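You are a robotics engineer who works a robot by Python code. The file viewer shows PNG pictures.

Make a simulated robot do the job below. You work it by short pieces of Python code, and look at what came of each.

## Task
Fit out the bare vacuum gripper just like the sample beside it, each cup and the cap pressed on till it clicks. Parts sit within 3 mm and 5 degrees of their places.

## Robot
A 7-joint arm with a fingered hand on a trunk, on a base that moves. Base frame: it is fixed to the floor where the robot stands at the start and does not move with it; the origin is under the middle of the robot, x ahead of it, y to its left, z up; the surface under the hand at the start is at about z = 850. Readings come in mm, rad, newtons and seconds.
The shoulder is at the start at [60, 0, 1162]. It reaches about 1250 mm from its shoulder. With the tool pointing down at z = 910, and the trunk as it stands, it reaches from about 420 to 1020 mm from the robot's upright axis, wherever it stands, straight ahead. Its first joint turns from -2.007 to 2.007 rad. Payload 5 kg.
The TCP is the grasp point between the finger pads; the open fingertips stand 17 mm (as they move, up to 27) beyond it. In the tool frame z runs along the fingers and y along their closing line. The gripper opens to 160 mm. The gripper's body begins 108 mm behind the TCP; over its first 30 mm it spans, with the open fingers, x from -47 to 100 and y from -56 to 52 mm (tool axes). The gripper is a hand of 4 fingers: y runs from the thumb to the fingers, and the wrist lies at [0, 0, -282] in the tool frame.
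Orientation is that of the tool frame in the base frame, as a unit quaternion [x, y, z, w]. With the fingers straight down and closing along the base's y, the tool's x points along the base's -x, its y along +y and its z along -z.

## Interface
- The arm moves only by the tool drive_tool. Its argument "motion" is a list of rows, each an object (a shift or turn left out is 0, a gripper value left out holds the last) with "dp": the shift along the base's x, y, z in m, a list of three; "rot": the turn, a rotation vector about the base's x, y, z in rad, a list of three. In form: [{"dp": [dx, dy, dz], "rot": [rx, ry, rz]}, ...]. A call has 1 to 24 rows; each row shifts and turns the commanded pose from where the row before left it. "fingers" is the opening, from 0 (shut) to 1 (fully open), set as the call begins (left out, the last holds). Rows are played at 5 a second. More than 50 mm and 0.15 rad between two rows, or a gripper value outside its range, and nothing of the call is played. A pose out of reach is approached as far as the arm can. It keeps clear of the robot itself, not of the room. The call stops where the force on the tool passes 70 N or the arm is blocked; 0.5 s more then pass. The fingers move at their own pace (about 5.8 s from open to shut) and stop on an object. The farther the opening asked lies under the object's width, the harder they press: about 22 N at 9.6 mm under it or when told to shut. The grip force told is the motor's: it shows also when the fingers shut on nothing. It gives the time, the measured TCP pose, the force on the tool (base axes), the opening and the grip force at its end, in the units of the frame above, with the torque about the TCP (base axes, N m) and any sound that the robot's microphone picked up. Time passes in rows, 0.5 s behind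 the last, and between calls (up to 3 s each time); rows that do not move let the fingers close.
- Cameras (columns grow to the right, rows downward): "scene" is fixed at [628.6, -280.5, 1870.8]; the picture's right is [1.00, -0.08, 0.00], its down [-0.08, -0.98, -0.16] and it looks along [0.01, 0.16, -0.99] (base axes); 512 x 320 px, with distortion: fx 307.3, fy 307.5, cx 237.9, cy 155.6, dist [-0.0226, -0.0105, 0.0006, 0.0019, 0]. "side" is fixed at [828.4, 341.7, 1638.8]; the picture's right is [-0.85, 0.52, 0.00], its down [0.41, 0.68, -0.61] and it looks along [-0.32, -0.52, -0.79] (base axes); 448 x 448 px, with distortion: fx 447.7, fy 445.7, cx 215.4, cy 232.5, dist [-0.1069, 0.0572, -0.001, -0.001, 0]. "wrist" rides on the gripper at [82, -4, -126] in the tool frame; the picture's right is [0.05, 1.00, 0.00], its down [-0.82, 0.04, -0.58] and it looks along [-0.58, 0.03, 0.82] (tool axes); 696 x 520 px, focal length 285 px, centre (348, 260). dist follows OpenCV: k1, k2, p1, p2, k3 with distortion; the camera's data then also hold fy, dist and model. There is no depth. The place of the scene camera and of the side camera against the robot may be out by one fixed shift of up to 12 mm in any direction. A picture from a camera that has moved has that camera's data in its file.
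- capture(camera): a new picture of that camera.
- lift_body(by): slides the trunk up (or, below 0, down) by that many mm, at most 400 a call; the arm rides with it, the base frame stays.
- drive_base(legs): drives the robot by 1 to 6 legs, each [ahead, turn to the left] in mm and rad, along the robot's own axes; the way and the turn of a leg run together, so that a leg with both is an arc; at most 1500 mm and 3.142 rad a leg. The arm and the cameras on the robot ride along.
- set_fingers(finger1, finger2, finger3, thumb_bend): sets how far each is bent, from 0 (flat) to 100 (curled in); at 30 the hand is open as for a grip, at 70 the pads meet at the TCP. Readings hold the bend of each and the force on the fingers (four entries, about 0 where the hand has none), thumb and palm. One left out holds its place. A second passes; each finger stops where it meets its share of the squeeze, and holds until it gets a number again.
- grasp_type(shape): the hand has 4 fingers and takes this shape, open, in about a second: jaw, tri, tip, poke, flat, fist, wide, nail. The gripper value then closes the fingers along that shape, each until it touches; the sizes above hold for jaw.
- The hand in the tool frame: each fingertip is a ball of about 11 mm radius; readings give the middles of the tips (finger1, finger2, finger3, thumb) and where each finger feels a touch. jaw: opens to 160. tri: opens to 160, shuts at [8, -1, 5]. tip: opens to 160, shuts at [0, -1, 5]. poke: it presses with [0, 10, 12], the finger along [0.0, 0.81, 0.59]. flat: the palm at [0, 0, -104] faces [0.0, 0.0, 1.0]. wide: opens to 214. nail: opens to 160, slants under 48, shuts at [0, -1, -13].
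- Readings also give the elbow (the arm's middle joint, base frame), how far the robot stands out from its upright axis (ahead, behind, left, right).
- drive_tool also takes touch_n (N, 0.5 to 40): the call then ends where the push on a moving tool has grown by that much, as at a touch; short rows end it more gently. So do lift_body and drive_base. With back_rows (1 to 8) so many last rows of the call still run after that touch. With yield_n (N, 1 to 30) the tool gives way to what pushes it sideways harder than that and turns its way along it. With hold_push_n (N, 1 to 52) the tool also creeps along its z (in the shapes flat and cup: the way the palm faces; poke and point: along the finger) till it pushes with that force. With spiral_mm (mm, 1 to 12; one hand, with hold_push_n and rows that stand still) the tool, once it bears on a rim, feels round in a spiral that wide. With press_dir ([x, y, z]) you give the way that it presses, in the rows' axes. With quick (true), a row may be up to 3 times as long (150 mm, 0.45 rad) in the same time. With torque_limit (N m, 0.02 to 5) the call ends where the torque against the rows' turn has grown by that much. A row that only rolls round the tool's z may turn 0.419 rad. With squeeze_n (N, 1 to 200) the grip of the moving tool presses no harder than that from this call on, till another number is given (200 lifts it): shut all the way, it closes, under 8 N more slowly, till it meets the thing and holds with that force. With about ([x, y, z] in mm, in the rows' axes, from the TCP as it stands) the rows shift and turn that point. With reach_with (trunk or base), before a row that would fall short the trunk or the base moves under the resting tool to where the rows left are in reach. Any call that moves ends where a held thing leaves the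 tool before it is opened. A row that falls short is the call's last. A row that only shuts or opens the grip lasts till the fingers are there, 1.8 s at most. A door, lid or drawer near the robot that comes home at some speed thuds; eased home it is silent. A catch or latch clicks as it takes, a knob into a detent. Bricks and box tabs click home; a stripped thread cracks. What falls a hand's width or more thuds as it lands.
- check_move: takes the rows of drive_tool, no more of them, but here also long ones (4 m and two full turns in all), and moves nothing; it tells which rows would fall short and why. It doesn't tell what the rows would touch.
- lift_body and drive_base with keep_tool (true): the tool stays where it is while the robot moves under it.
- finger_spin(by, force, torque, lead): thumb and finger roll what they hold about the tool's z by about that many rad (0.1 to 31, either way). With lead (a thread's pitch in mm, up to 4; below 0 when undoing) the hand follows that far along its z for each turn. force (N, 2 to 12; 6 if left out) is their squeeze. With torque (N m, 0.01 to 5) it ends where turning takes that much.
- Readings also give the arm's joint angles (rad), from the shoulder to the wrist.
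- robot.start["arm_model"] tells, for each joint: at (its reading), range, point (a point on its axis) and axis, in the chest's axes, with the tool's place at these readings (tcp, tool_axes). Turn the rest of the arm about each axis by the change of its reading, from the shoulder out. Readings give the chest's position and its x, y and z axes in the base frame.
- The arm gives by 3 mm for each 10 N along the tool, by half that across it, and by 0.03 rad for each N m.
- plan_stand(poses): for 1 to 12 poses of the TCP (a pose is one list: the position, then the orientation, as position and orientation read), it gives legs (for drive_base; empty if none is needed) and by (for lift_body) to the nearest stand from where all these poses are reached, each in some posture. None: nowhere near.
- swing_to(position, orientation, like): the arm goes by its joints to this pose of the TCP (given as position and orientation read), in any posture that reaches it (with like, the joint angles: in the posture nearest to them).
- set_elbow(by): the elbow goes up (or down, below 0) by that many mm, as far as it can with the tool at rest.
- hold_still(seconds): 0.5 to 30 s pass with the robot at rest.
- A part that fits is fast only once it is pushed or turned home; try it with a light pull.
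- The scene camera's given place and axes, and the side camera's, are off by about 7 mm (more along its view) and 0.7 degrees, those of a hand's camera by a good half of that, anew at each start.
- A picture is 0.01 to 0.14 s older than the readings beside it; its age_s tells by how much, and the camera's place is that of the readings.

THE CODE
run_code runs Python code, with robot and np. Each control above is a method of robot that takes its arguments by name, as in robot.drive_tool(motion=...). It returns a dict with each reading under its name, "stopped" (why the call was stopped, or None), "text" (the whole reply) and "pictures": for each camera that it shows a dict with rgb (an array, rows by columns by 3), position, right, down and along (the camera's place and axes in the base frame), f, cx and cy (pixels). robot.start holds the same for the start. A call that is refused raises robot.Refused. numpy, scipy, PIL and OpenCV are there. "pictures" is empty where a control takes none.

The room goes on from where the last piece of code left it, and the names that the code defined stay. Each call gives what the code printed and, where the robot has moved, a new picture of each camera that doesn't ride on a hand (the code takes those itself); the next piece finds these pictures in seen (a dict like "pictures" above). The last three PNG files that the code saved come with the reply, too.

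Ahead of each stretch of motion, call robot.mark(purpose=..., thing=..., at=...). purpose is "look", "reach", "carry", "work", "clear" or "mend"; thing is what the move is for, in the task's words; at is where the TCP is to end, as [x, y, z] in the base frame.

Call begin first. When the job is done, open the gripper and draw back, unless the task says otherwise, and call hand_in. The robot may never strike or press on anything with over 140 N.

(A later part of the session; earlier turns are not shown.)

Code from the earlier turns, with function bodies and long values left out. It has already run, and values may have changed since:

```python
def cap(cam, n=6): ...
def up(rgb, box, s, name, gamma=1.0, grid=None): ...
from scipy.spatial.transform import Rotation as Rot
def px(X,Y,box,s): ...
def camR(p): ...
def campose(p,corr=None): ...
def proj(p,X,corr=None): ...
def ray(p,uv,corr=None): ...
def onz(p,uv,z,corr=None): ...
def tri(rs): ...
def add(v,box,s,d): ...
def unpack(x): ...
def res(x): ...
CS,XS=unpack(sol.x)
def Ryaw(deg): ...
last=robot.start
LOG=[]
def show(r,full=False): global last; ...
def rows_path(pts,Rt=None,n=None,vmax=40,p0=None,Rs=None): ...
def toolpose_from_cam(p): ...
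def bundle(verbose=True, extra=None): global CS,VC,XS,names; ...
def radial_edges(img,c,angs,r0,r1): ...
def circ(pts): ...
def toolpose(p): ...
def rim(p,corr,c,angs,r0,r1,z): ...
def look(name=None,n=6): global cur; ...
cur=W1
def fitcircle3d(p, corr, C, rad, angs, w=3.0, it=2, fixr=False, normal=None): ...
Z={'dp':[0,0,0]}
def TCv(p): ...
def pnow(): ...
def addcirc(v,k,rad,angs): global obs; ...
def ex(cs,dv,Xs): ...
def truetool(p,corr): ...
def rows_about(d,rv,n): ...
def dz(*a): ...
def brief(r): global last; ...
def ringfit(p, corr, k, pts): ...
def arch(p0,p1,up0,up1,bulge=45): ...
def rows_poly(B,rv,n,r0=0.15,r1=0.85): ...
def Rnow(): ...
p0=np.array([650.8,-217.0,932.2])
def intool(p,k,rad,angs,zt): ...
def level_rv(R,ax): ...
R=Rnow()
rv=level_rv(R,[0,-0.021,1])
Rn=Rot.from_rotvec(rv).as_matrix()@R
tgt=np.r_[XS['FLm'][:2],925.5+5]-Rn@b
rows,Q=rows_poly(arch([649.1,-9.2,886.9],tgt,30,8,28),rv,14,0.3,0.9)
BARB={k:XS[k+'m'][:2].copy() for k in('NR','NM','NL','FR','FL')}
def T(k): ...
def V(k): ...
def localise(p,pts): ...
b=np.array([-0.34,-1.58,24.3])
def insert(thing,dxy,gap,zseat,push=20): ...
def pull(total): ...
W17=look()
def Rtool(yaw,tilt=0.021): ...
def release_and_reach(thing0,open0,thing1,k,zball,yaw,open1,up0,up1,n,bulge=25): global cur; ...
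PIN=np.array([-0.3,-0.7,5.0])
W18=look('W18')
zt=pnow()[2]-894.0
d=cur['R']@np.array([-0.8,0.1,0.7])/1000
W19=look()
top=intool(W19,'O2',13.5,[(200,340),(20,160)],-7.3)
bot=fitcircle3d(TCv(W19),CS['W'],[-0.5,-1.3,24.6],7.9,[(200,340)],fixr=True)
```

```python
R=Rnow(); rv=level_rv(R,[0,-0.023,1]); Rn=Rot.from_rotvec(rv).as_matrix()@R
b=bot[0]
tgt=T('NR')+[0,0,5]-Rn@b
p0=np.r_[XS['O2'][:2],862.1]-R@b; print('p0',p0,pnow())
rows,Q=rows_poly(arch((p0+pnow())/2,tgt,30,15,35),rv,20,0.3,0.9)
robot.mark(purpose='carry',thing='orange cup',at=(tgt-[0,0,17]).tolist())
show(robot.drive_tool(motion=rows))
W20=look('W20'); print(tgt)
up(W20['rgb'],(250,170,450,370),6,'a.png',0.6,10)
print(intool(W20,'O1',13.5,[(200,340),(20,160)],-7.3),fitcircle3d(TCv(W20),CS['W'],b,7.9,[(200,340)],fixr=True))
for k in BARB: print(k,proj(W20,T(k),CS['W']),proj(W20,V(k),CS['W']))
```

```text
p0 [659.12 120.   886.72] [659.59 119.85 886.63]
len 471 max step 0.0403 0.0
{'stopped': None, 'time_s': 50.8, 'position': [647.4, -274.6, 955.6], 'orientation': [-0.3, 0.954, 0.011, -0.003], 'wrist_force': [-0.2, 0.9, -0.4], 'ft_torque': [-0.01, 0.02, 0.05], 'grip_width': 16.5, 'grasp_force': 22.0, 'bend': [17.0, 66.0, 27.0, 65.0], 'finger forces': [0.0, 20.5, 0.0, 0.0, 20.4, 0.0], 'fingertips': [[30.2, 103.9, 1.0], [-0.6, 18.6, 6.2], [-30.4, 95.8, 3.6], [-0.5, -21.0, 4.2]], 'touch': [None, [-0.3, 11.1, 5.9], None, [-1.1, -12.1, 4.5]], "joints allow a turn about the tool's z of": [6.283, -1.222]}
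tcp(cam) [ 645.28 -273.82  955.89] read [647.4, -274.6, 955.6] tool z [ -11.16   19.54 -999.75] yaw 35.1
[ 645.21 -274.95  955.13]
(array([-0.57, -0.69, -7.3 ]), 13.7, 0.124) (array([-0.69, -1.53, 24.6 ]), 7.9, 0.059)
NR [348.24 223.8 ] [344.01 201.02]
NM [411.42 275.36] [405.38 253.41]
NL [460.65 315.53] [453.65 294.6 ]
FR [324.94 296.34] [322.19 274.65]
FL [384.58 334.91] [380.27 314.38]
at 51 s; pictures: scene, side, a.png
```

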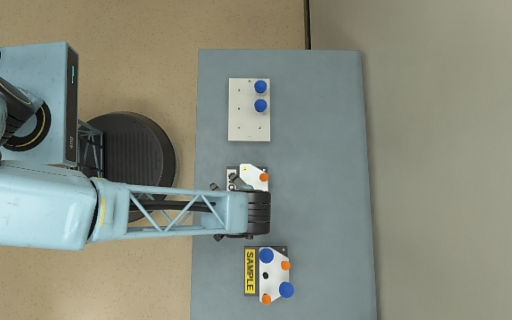

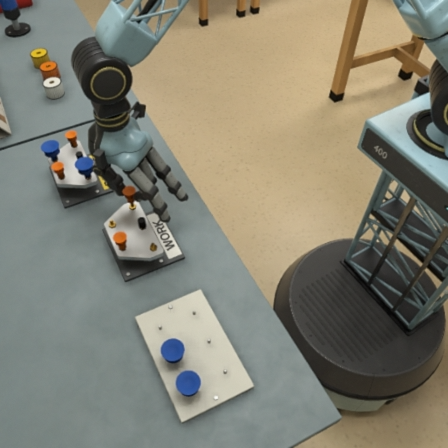

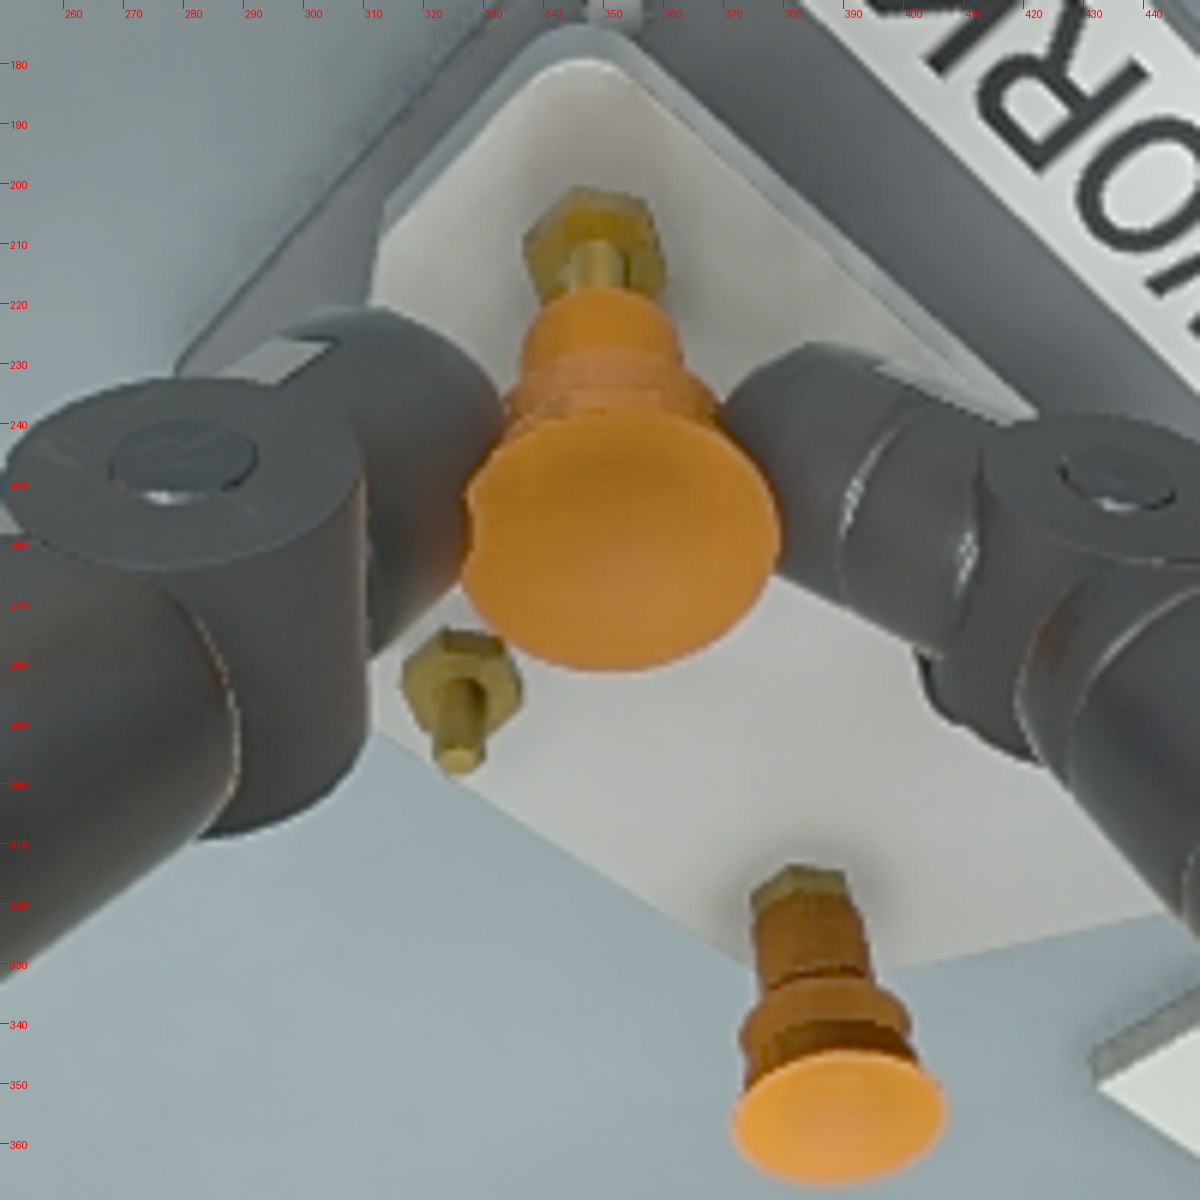

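```python
bx=(250,170)
t,Rt=localise(W20,[(T('FR'),px(458,760,bx,6)),(V('NR'),px(573,184,bx,6)),(V('FL'),px(790,863,bx,6)),(V('FR'),px(442,627,bx,6))])
b=np.array([-0.69,-1.53,24.6]); dl=T('NR')-(t+Rt@b); print(t,'delta',dl)
assert np.linalg.norm(dl[:2])<2.5
ok=insert('orange cup',dl[:2],-dl[2],913.3+24.6)
if ok: pull(11.2)
W21=look()
up(W21['rgb'],(270,180,430,310),6,'a.png',0.6,10)
```

```text
resid px [ 0.05 -0.43  0.08 -0.02 -0.    0.49 -0.08  0.03]
[ 646.19 -274.03  955.86] delta [-0.91 -0.78 -5.73]
52.3 stop None pos [646.2, -275.0, 939.0] F [0.3, 1.2, 5.8] mean None w 16.5 g 22.1 ff [0.0, 22.3, 0.0, 0.1, 21.6, 0.1] heard snap
53.9 stop None pos [646.3, -276.6, 936.1] F [-0.3, -0.2, 18.6] mean [1.04, 0.31, 16.73] w 18.2 g 21.6 ff [0.1, 26.4, 0.1, 0.1, 26.1, 0.0] heard None
tcp(cam) [ 645.81 -275.72  937.13] read [646.3, -276.6, 936.1] tool z [  -6.33   18.2  -999.81] yaw 35.07
at 54 s; pictures: scene, side, a.png
```

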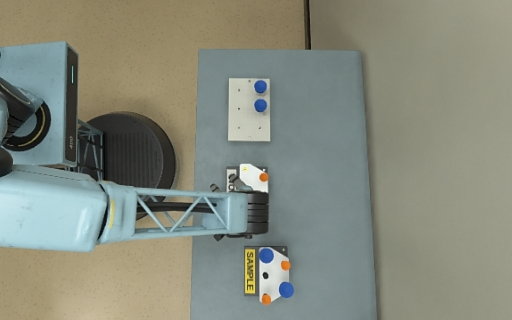

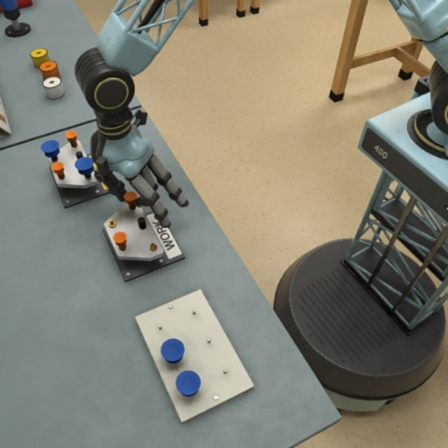

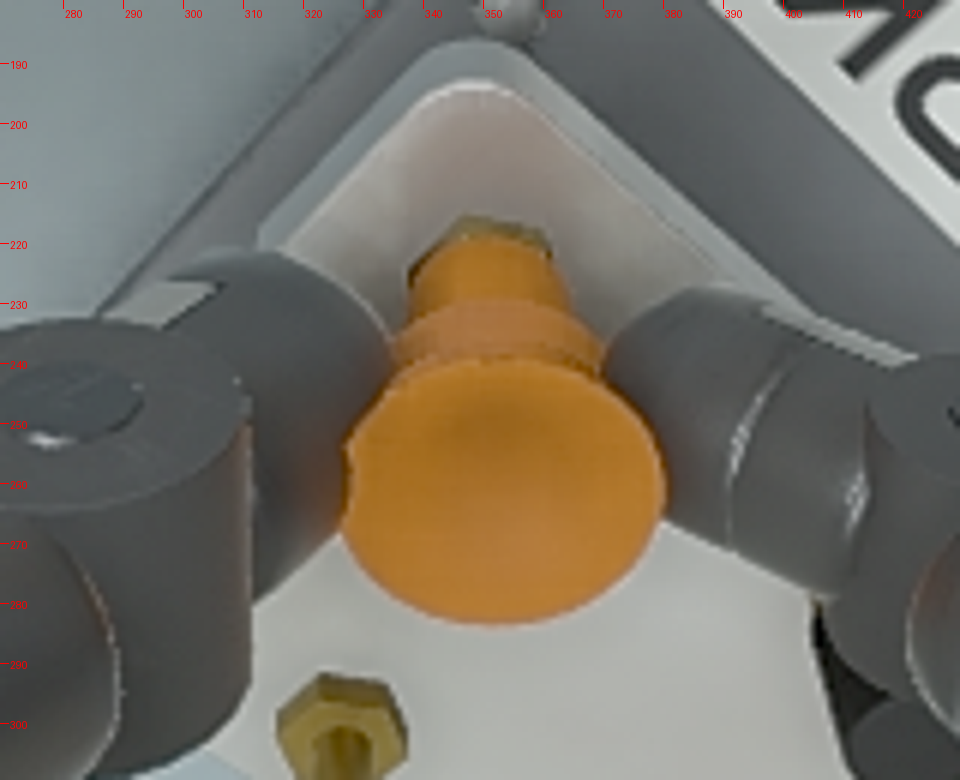

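```python
pull(10.5)
W22=look()
up(W22['rgb'],(270,180,430,310),5,'a.png',0.6,10)
```

```text
55.0 stop None pos [644.1, -274.9, 937.5] F [2.9, -0.6, -0.9] mean [2.85, 0.29, -1.31] w 17.8 g 22.5 ff [0.0, 21.5, 0.0, 0.0, 22.5, 0.0] heard None
55.7 stop None pos [644.1, -274.9, 937.6] F [2.8, -0.6, -1.9] mean [3.46, 0.64, -2.13] w 17.7 g 22.2 ff [0.0, 21.1, 0.0, 0.1, 22.7, 0.1] heard None
tcp(cam) [ 644.07 -275.44  937.57] read [644.1, -274.9, 937.6] tool z [ -10.09   19.64 -999.76] yaw 35.16
at 56 s; pictures: scene, side, a.png
```

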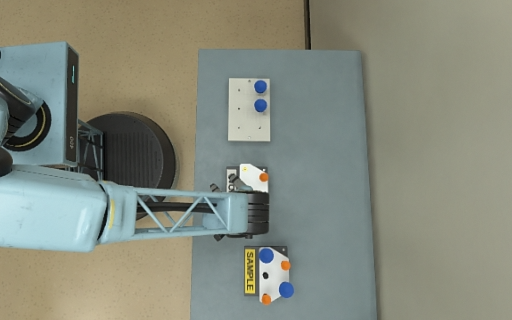

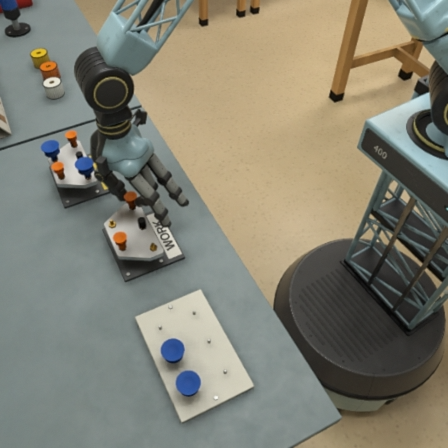

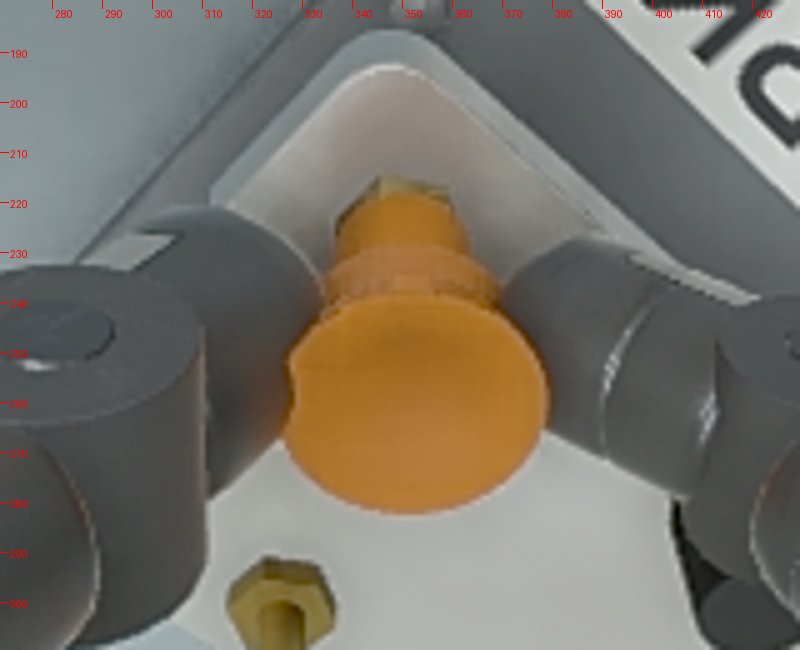

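```python
PIN=np.array([0.0,-0.7,5.0])
release_and_reach('orange cup',41,'blue cup','B1',886.8,50,56,32,45,20,bulge=28)
W23=look('W23')
up(W23['rgb'],(250,170,450,330),6,'a.png',0.6,10)
zt=pnow()[2]-902.35
print(intool(W23,'B1',21.05,[(0,360)],zt),intool(W23,'B1',7.9,[(215,325)],zt+40.2))
```

```text
57.4 stop None pos [644.8, -275.0, 940.2] F [0.4, -0.1, 0.1] mean [1.24, -0.04, -0.42] w 42.2 g 0.0 ff [0.0, 0.0, 0.1, 0.0, 0.0, 0.0] heard None
tcp(cam) [ 643.97 -275.31  939.59] read [644.8, -275.0, 940.2] tool z [ -10.22   20.32 -999.74] yaw 35.02
len 431 max step 0.037 0.036
tgt [723.97  49.1  891.81]
{'stopped': None, 'time_s': 61.7, 'position': [724.4, 49.5, 893.2], 'orientation': [-0.42, 0.908, 0.011, -0.005], 'wrist_force': [0.4, 0.0, -0.3], 'ft_torque': [0.02, 0.02, -0.02], 'grip_width': 56.9, 'grasp_force': 0.1, 'bend': [5.0, 56.0, 2.0, 56.0], 'finger forces': [0.0, 0.0, 0.1, 0.0, 0.0, 0.0], 'fingertips': [[29.2, 118.9, -10.5], [0.2, 39.0, 5.5], [-29.7, 125.0, -14.9], [-0.2, -41.5, 3.3]], "joints allow a turn about the tool's z of": [6.283, -1.396]}
tcp(cam) [723.68  48.58 890.74] read [724.4, 49.5, 893.2] tool z [ -19.52   15.1  -999.7 ] yaw 49.65
(array([  0.52,  -0.  , -10.38]), 21.06, 0.123) (array([-12.32,   0.83,  29.82]), 20.48, 0.061)
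at 62 s; pictures: scene, side, a.png
```

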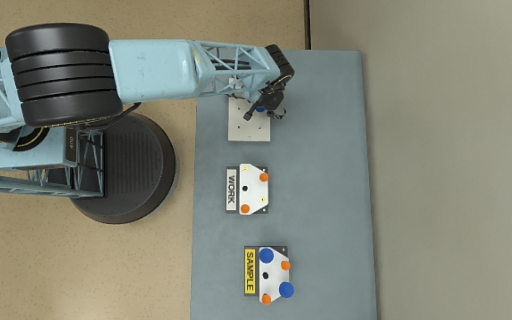

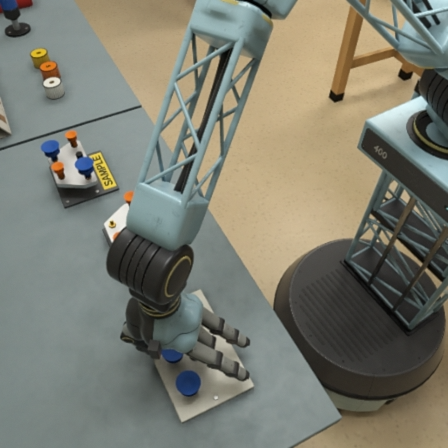

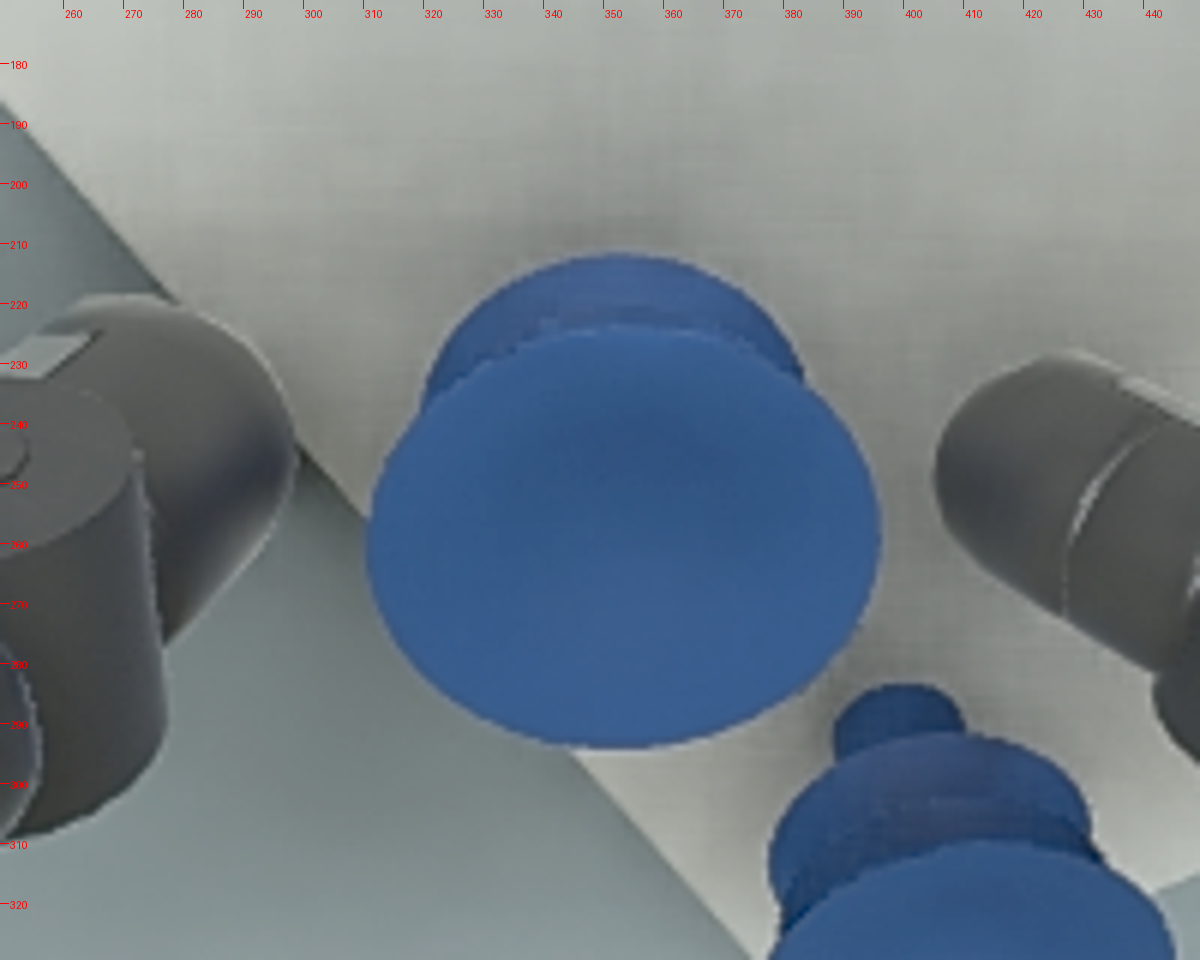

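```python
def blue(p,zt):
    a=fitcircle3d(TCv(p),CS['W'],[0,-0.5,zt],21.05,[(200,235),(305,340),(15,165)],w=4,it=3)
    c=fitcircle3d(TCv(p),CS['W'],[a[0][0],a[0][1]-0.4,zt+20.0],17.6,[(215,325)],w=3,it=3,fixr=True)
    print('lip',a,'bulge',c,'diff',c[0]-a[0]); return a[0],c[0]
fa,fc=blue(W23,zt); print('vertical in tool',Rnow().T@[0,0,-20.])
d=cur['R']@np.array([0.3,0.3,0.0])/1000
show(robot.drive_tool(motion=[{'dp':d.tolist()}]+[Z]*5,fingers=0.0))
W24=look()
ga,gc=blue(W24,zt)
up(W24['rgb'],(250,170,450,330),6,'a.png',0.6,10)
```

```text
lip (array([  0.5 ,   0.02, -10.38]), 21.06, 0.077) bulge (array([ 0.32, -0.15,  9.62]), 17.6, 0.06) diff [-0.18 -0.17 20.  ]
vertical in tool [-0.01 -0.49 19.99]
{'stopped': None, 'time_s': 64.3, 'position': [724.3, 49.6, 893.0], 'orientation': [-0.42, 0.908, 0.011, -0.005], 'wrist_force': [0.1, -0.6, -0.8], 'mean force': [0.1, -0.16, 0.09], 'ft_torque': [-0.02, 0.02, -0.03], 'grip_width': 31.8, 'grasp_force': 22.3, 'bend': [18.0, 63.0, 24.0, 62.0], 'finger forces': [0.1, 19.8, 0.1, 0.0, 19.8, 0.0], 'fingertips': [[29.9, 102.4, 2.1], [0.4, 25.1, 6.2], [-30.0, 99.1, 4.1], [0.5, -26.7, 2.5]], 'touch': [None, [-0.5, 17.7, 4.6], None, [-0.4, -17.1, 3.3]], "joints allow a turn about the tool's z of": [6.283, -1.396]}
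tcp(cam) [723.55  48.68 890.57] read [724.3, 49.6, 893.0] tool z [ -19.     15.09 -999.71] yaw 49.65
lip (array([ -0.15,   0.51, -10.38]), 21.39, 0.142) bulge (array([-0.26,  0.43,  9.62]), 17.6, 0.063) diff [-0.11 -0.08 20.  ]
at 64 s; pictures: scene, side, a.png
```

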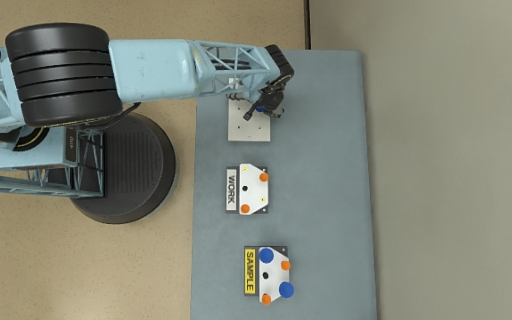

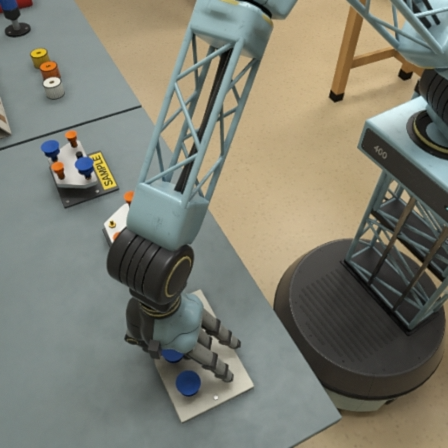

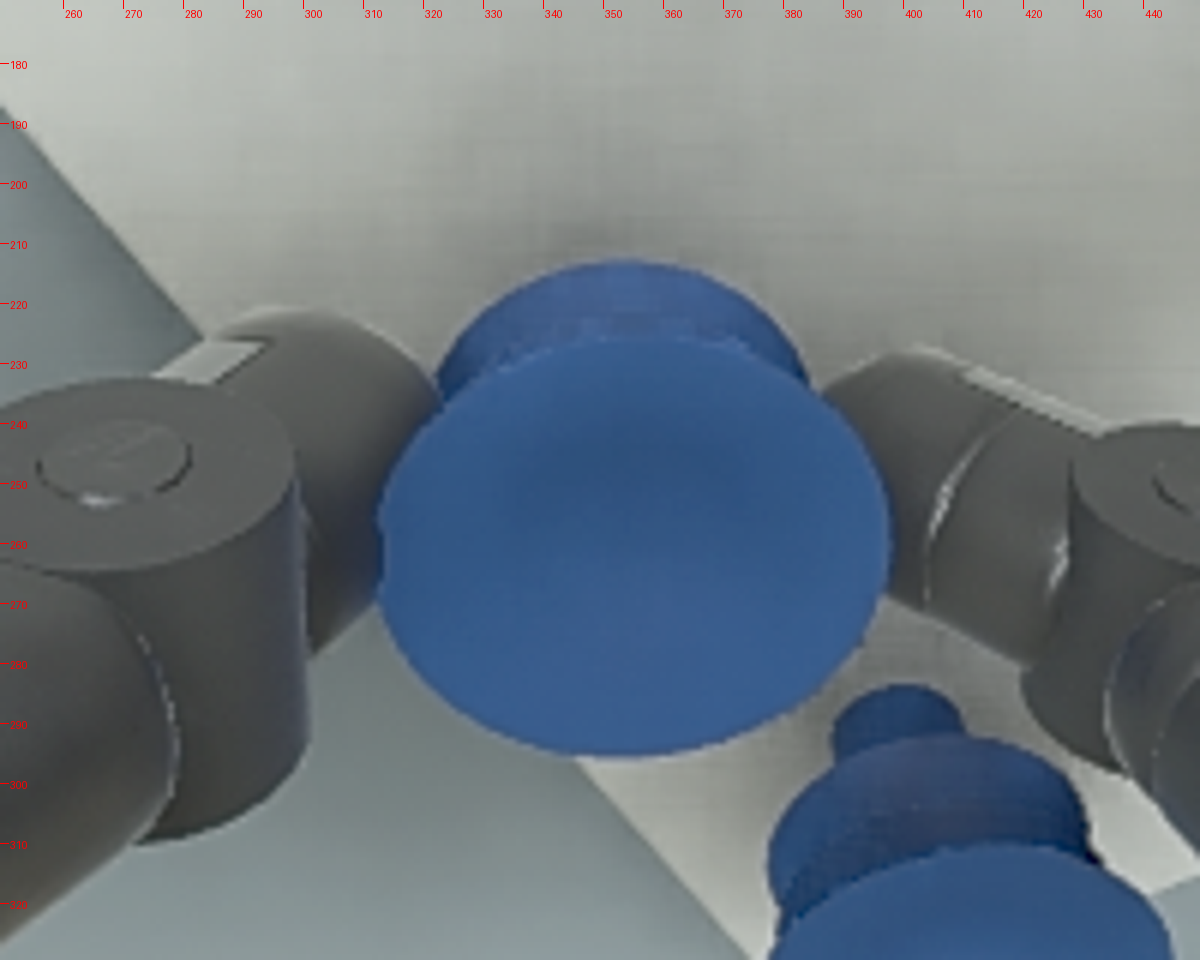

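```python
R=Rnow(); rv=level_rv(R,[0,-0.018,1]); Rn=Rot.from_rotvec(rv).as_matrix()@R
b=np.array([0.3,-0.2,29.2])
tgt=T('FR')+[0,0,5]-Rn@b
B=arch(pnow(),tgt,35,20,38)
near=np.linalg.norm(B[:,:2]-BARB['FL'],axis=1)<30; print('clear over FL',(B[near,2]-29.2-945.5).min())
assert (B[near,2]-29.2-945.5).min()>12
rows,Q=rows_poly(B,rv,19,0.3,0.9)
robot.mark(purpose='carry',thing='blue cup',at=(tgt-[0,0,17]).tolist())
show(robot.drive_tool(motion=rows))
W25=look('W25'); print(tgt)
up(W25['rgb'],(300,110,500,370),5,'a.png',0.6,10)
ga,gc=blue(W25,-11.0)
for k in BARB: print(k,proj(W25,T(k),CS['W']),proj(W25,V(k),CS['W']))
```

```text
clear over FL 23.462877395143778
len 394 max step 0.0357 0.001
{'stopped': None, 'time_s': 68.4, 'position': [705.1, -252.5, 959.1], 'orientation': [-0.421, 0.907, 0.007, -0.004], 'wrist_force': [0.4, -0.1, 0.0], 'ft_torque': [0.0, -0.02, 0.02], 'grip_width': 31.8, 'grasp_force': 22.0, 'bend': [18.0, 63.0, 24.0, 62.0], 'finger forces': [0.0, 19.8, 0.1, 0.0, 19.8, 0.1], 'fingertips': [[29.9, 102.4, 2.1], [0.4, 25.1, 6.2], [-30.0, 99.1, 4.1], [-0.4, -26.4, 3.7]], 'touch': [None, [0.2, 17.8, 4.9], None, [-0.1, -16.6, 3.8]], "joints allow a turn about the tool's z of": [6.283, -1.047]}
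tcp(cam) [ 703.68 -252.41  959.3 ] read [705.1, -252.5, 959.1] tool z [ -11.87   10.33 -999.88] yaw 49.89
[ 704.01 -252.04  959.7 ]
lip (array([  0.29,   0.49, -11.  ]), 21.25, 0.148) bulge (array([0.13, 0.32, 9.  ]), 17.6, 0.1) diff [-0.16 -0.18 20.  ]
NR [414.2  128.43] [410.23 105.61]
NM [454.92 217.29] [449.96 194.59]
NL [483.83 280.37] [478.56 258.65]
FR [351.82 221.41] [351.03 198.62]
FL [397.95 287.42] [395.68 265.73]
at 68 s; pictures: scene, side, a.png
```

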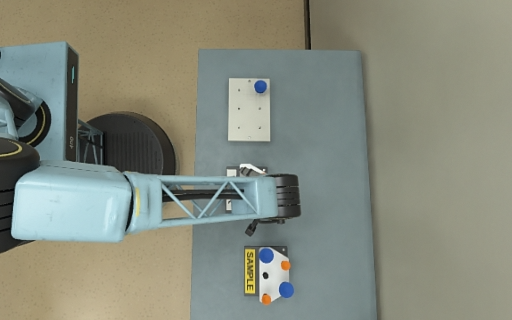

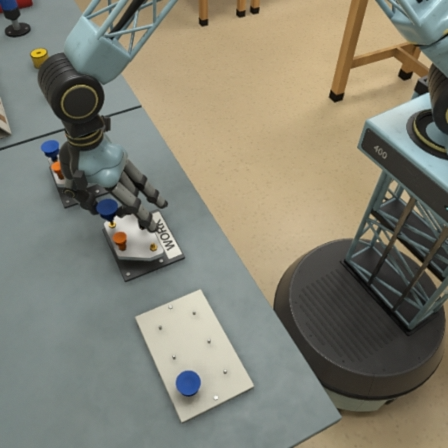

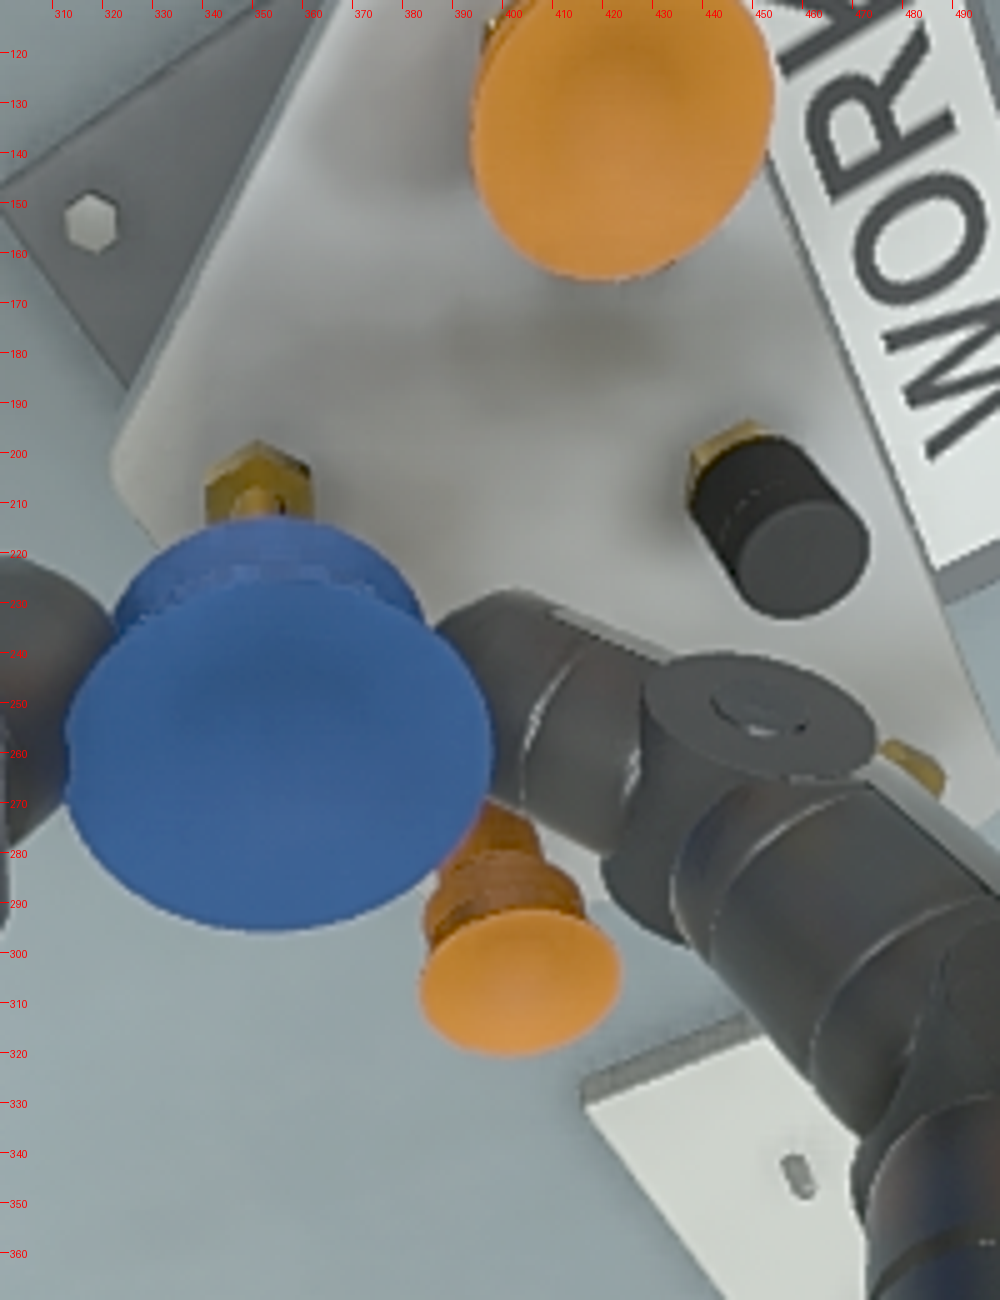

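```python
def ringobs(p,k,z,rad,angs):
    X=np.r_[BARB[k],z]; C,r,e=fitcircle3d(p,CS['W'],X,rad,angs); print(k,C-X,r,e); return (X,proj(p,C,CS['W']))
bx=(300,110)
t,Rt=localise(W25,[(V('FR'),px(259,438,bx,5)),(V('NM'),px(751,418,bx,5)),ringobs(W25,'NR',945.6,13.5,[(0,360)]),ringobs(W25,'FL',945.6,13.5,[(-30,210)]),ringobs(W25,'NM',933.0,7.9,[(-30,140)])])
b=np.array([0.3,-0.3,29.2]); dl=T('FR')-(t+Rt@b); print(t,'delta',dl)
assert np.linalg.norm(dl[:2])<2.5
n0=len(LOG)
insert('blue cup',dl[:2],-dl[2],913.3+29.2,push=17)
heard=[r.get('heard') for r in LOG[n0:] if r.get('heard')]; print(heard)
if heard==['snap']: pull((last['wrist_force'][2]+2.8)*0.53)
W26=look()
up(W26['rgb'],(270,180,430,310),6,'a.png',0.6,10)
```

```text
NR [-0.68 -0.7   0.  ] 13.56 0.093
FL [-0.65 -0.03  0.  ] 13.47 0.099
NM [-0.8  -0.33  0.  ] 7.84 0.056
resid px [-0.1   0.3   0.79  0.15  0.08  0.16 -0.34 -0.38 -0.35 -0.2 ]
[ 704.36 -251.78  959.09] delta [-0.46 -0.19 -4.38]
70.1 stop None pos [704.0, -252.5, 943.3] F [-0.3, 0.6, 4.9] mean None w 31.5 g 22.2 ff [0.0, 20.4, 0.0, 0.0, 20.1, 0.0] heard snap
71.7 stop None pos [704.9, -251.3, 942.3] F [-2.4, 1.5, 17.7] mean [-1.61, 0.53, 14.87] w 31.7 g 22.5 ff [0.0, 23.8, 0.0, 0.0, 22.0, 0.0] heard None
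['snap']
72.8 stop None pos [704.4, -252.5, 944.0] F [1.3, 2.5, -7.1] mean [2.35, 1.49, -7.77] w 30.3 g 22.6 ff [0.0, 19.1, 0.0, 0.0, 18.5, 0.0] heard None
tcp(cam) [ 702.41 -252.25  942.8 ] read [704.4, -252.5, 944.0] tool z [ -14.98   12.54 -999.81] yaw 49.86
at 73 s; pictures: scene, side, a.png
```

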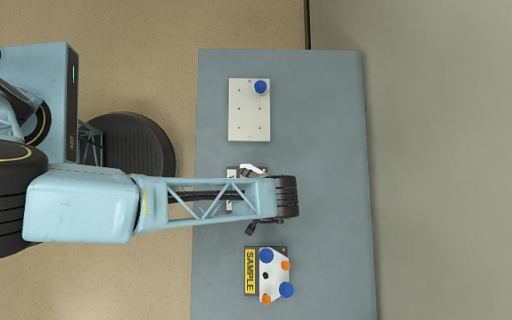

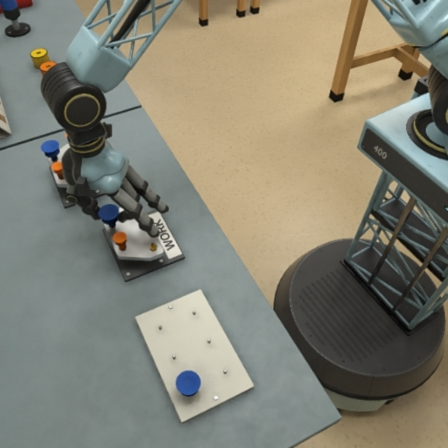

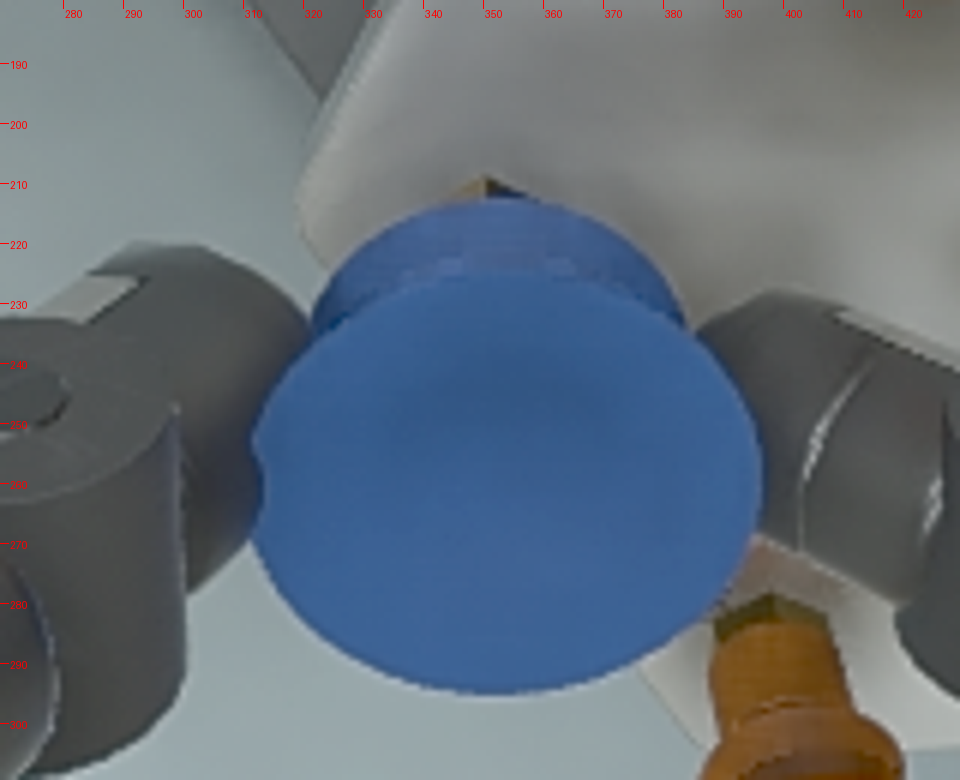

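```python
def release_and_reach(thing0,open0,thing1,k,zball,yaw,open1,up0,up1,n,bulge=25,ease=0):
    robot.mark(purpose='clear',thing=thing0,at=(np.array(last['position'])+[0,0,up0]).tolist())
    r=brief(robot.drive_tool(motion=(dz(-ease) if ease else [])+[Z]*(4 if ease else 1),fingers=open0/160))
    assert r['grip_width']>open0-6 and not r.get('heard')
    look(n=1)
    Rn=Rtool(yaw,0.019); rv=Rot.from_matrix(Rn@Rnow().T).as_rotvec()
    tgt=np.r_[XS[k][:2],zball]-Rn@PIN
    rows,Q=rows_poly(arch(pnow(),tgt,up0,up1,bulge),rv,n,0.22,0.78)
    robot.mark(purpose='reach',thing=thing1,at=tgt.tolist()); print('tgt',tgt)
    show(robot.drive_tool(motion=rows,fingers=open1/160))
PIN=np.array([0.1,0.0,5.0])
release_and_reach('blue cup',55,'blue cup','B2',886.8,25,55,34,45,20,bulge=24,ease=2.5)
W27=look('W27')
up(W27['rgb'],(250,170,450,330),6,'a.png',0.6,10)
zt=pnow()[2]-902.35
fa,fc=blue(W27,zt); print('vertical in tool',Rnow().T@[0,0,-20.])
```

```text
74.3 stop None pos [704.5, -252.9, 944.2] F [0.8, -0.4, -0.3] mean [-0.23, 0.53, 0.37] w 54.4 g 0.1 ff [0.0, 0.1, 0.0, 0.1, 0.0, 0.1] heard None
tcp(cam) [ 703.73 -252.47  943.36] read [704.5, -252.9, 944.2] tool z [ -11.92   11.22 -999.87] yaw 49.92
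len 466 max step 0.0399 0.06
tgt [730.28 113.59 891.8 ]
{'stopped': None, 'time_s': 78.6, 'position': [730.3, 115.3, 891.1], 'orientation': [-0.218, 0.976, 0.01, -0.004], 'wrist_force': [0.1, 0.2, -0.3], 'ft_torque': [0.05, 0.03, 0.0], 'grip_width': 54.5, 'grasp_force': 0.0, 'bend': [1.0, 56.0, 2.0, 56.0], 'finger forces': [0.0, 0.0, 0.0, 0.0, 0.1, 0.0], 'fingertips': [[29.4, 125.4, -15.6], [0.2, 38.7, 6.0], [-30.0, 124.4, -14.9], [0.3, -40.2, 3.7]], "joints allow a turn about the tool's z of": [5.585, -1.92]}
tcp(cam) [729.67 113.43 891.01] read [730.3, 115.3, 891.1] tool z [ -13.78   20.01 -999.7 ] yaw 25.34
lip (array([  1.18,   0.07, -11.29]), 20.99, 0.073) bulge (array([0.67, 0.01, 8.71]), 17.6, 0.04) diff [-0.51 -0.06 20.  ]
vertical in tool [-0.07 -0.45 19.99]
at 79 s; pictures: scene, side, a.png
```

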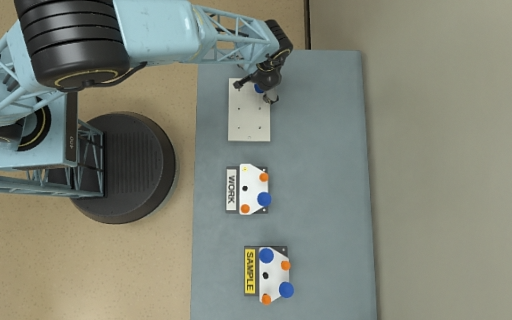

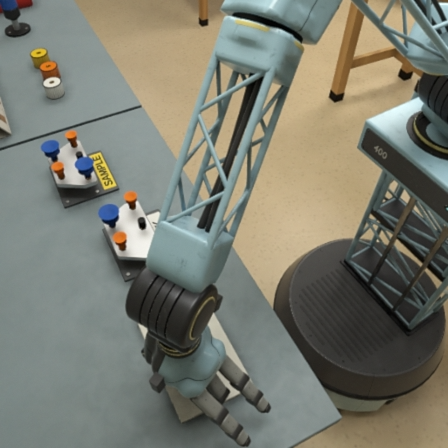

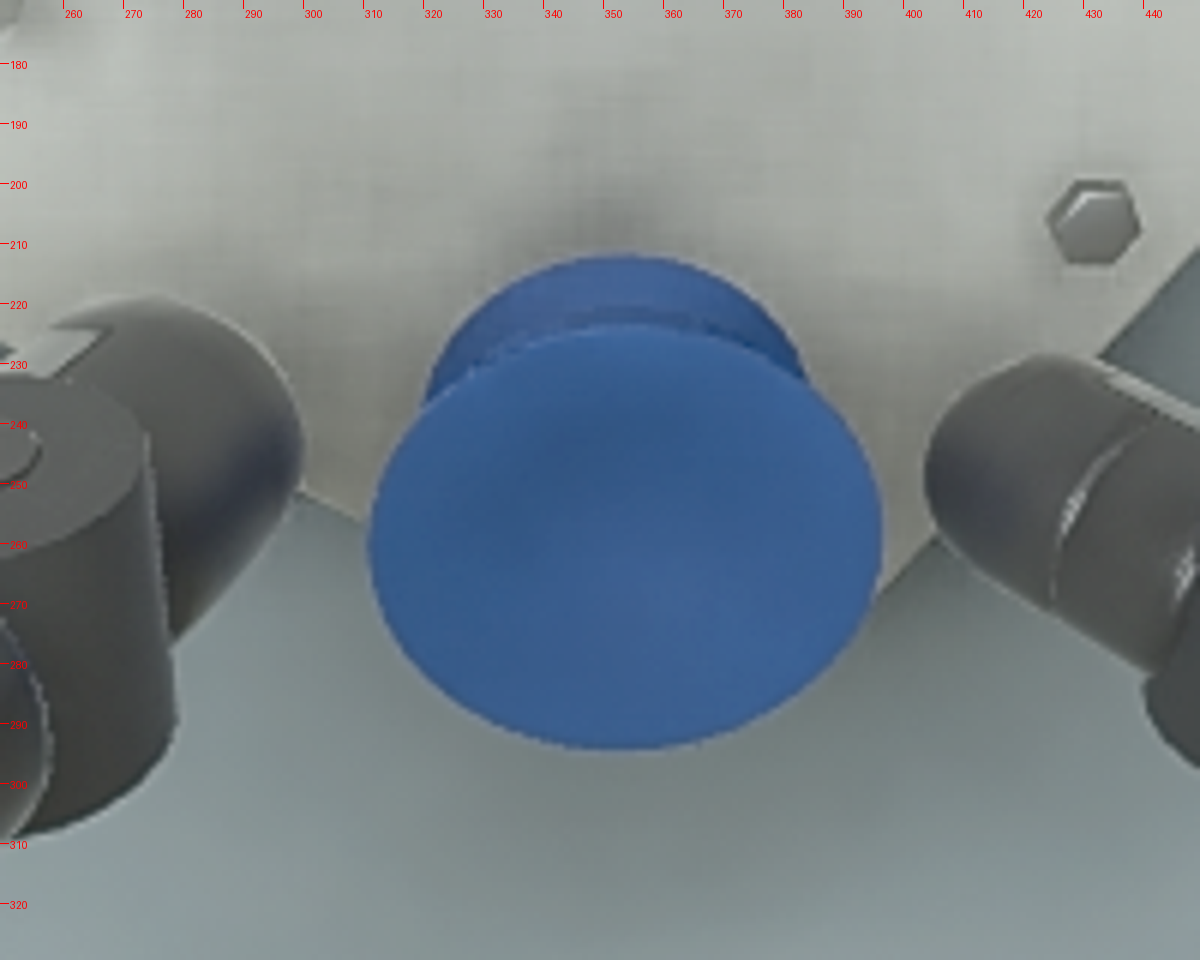

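```python
d=cur['R']@np.array([0.4,0.0,0.0])/1000
show(robot.drive_tool(motion=[{'dp':d.tolist()}]+[Z]*3,fingers=0.0))
W28=look()
ga,gc=blue(W28,-11.2)
assert last['grasp_force']>15 and 27<last['grip_width']<37 and abs(ga[0])<2
R=Rnow(); Rn=Rtool(10,0.019); rv=Rot.from_matrix(Rn@R.T).as_rotvec()
b=np.array([ga[0],ga[1]-0.8,29.0])
tgt=T('NL')+[0,0,5]-Rn@b
rows,Q=rows_poly(arch(pnow(),tgt,32,14,28),rv,17,0.28,0.8)
robot.mark(purpose='carry',thing='blue cup',at=(tgt-[0,0,17]).tolist())
show(robot.drive_tool(motion=rows))
W29=look('W29'); print(tgt)
up(W29['rgb'],(90,150,410,330),4,'a.png',0.6,10)
up(W29['rgb'],(320,180,380,230),12,'b.png',0.6,10)
ga,gc=blue(W29,-11.2)
for k in BARB: print(k,proj(W29,T(k),CS['W']),proj(W29,V(k),CS['W']))
```

```text
{'stopped': None, 'time_s': 81.1, 'position': [730.3, 115.1, 891.1], 'orientation': [-0.218, 0.976, 0.01, -0.004], 'wrist_force': [0.9, 0.3, -0.6], 'mean force': [-0.01, 0.08, -0.09], 'ft_torque': [0.0, -0.01, 0.0], 'grip_width': 30.6, 'grasp_force': 22.1, 'bend': [23.0, 63.0, 25.0, 62.0], 'finger forces': [0.1, 20.1, 0.1, 0.0, 20.1, 0.0], 'fingertips': [[30.2, 99.3, 3.1], [-0.5, 25.2, 6.2], [-29.8, 96.9, 4.3], [0.3, -27.2, 4.6]], 'touch': [None, [1.1, 17.0, 5.8], None, [0.7, -17.5, 4.1]], "joints allow a turn about the tool's z of": [5.585, -1.92]}
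tcp(cam) [729.62 113.2  891.04] read [730.3, 115.1, 891.1] tool z [ -13.39   19.89 -999.71] yaw 25.33
lip (array([  0.32,   0.33, -11.2 ]), 21.13, 0.088) bulge (array([0.08, 0.28, 8.8 ]), 17.6, 0.058) diff [-0.24 -0.04 20.  ]
len 356 max step 0.036 0.047
{'stopped': None, 'time_s': 84.9, 'position': [657.3, -157.5, 958.4], 'orientation': [-0.087, 0.996, 0.01, 0.001], 'wrist_force': [-1.1, -0.4, -0.8], 'ft_torque': [0.01, 0.0, -0.03], 'grip_width': 30.6, 'grasp_force': 22.3, 'bend': [26.0, 63.0, 27.0, 62.0], 'finger forces': [0.0, 20.2, 0.0, 0.1, 20.2, 0.0], 'fingertips': [[30.1, 95.9, 4.0], [-0.5, 25.2, 6.2], [-30.3, 94.1, 4.8], [0.3, -27.2, 4.6]], 'touch': [None, [-0.6, 18.4, 5.5], None, [1.1, -16.9, 4.3]], "joints allow a turn about the tool's z of": [5.934, -1.92]}
tcp(cam) [ 655.27 -157.02  959.31] read [657.3, -157.5, 958.4] tool z [  -0.62   18.68 -999.83] yaw 10.04
[ 657.11 -155.92  959.5 ]
lip (array([  0.35,   0.25, -11.2 ]), 21.11, 0.106) bulge (array([0.21, 0.26, 8.8 ]), 17.6, 0.095) diff [-0.15  0.01 20.  ]
NR [142.18 164.83] [142.66 145.37]
NM [254.61 196.19] [249.58 176.48]
NL [352.39 223.45] [343.19 203.72]
FR [195.46 256.98] [193.58 237.06]
FL [290.69 278.97] [285.07 259.33]
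at 85 s; pictures: scene, side, a.png, b.png
```

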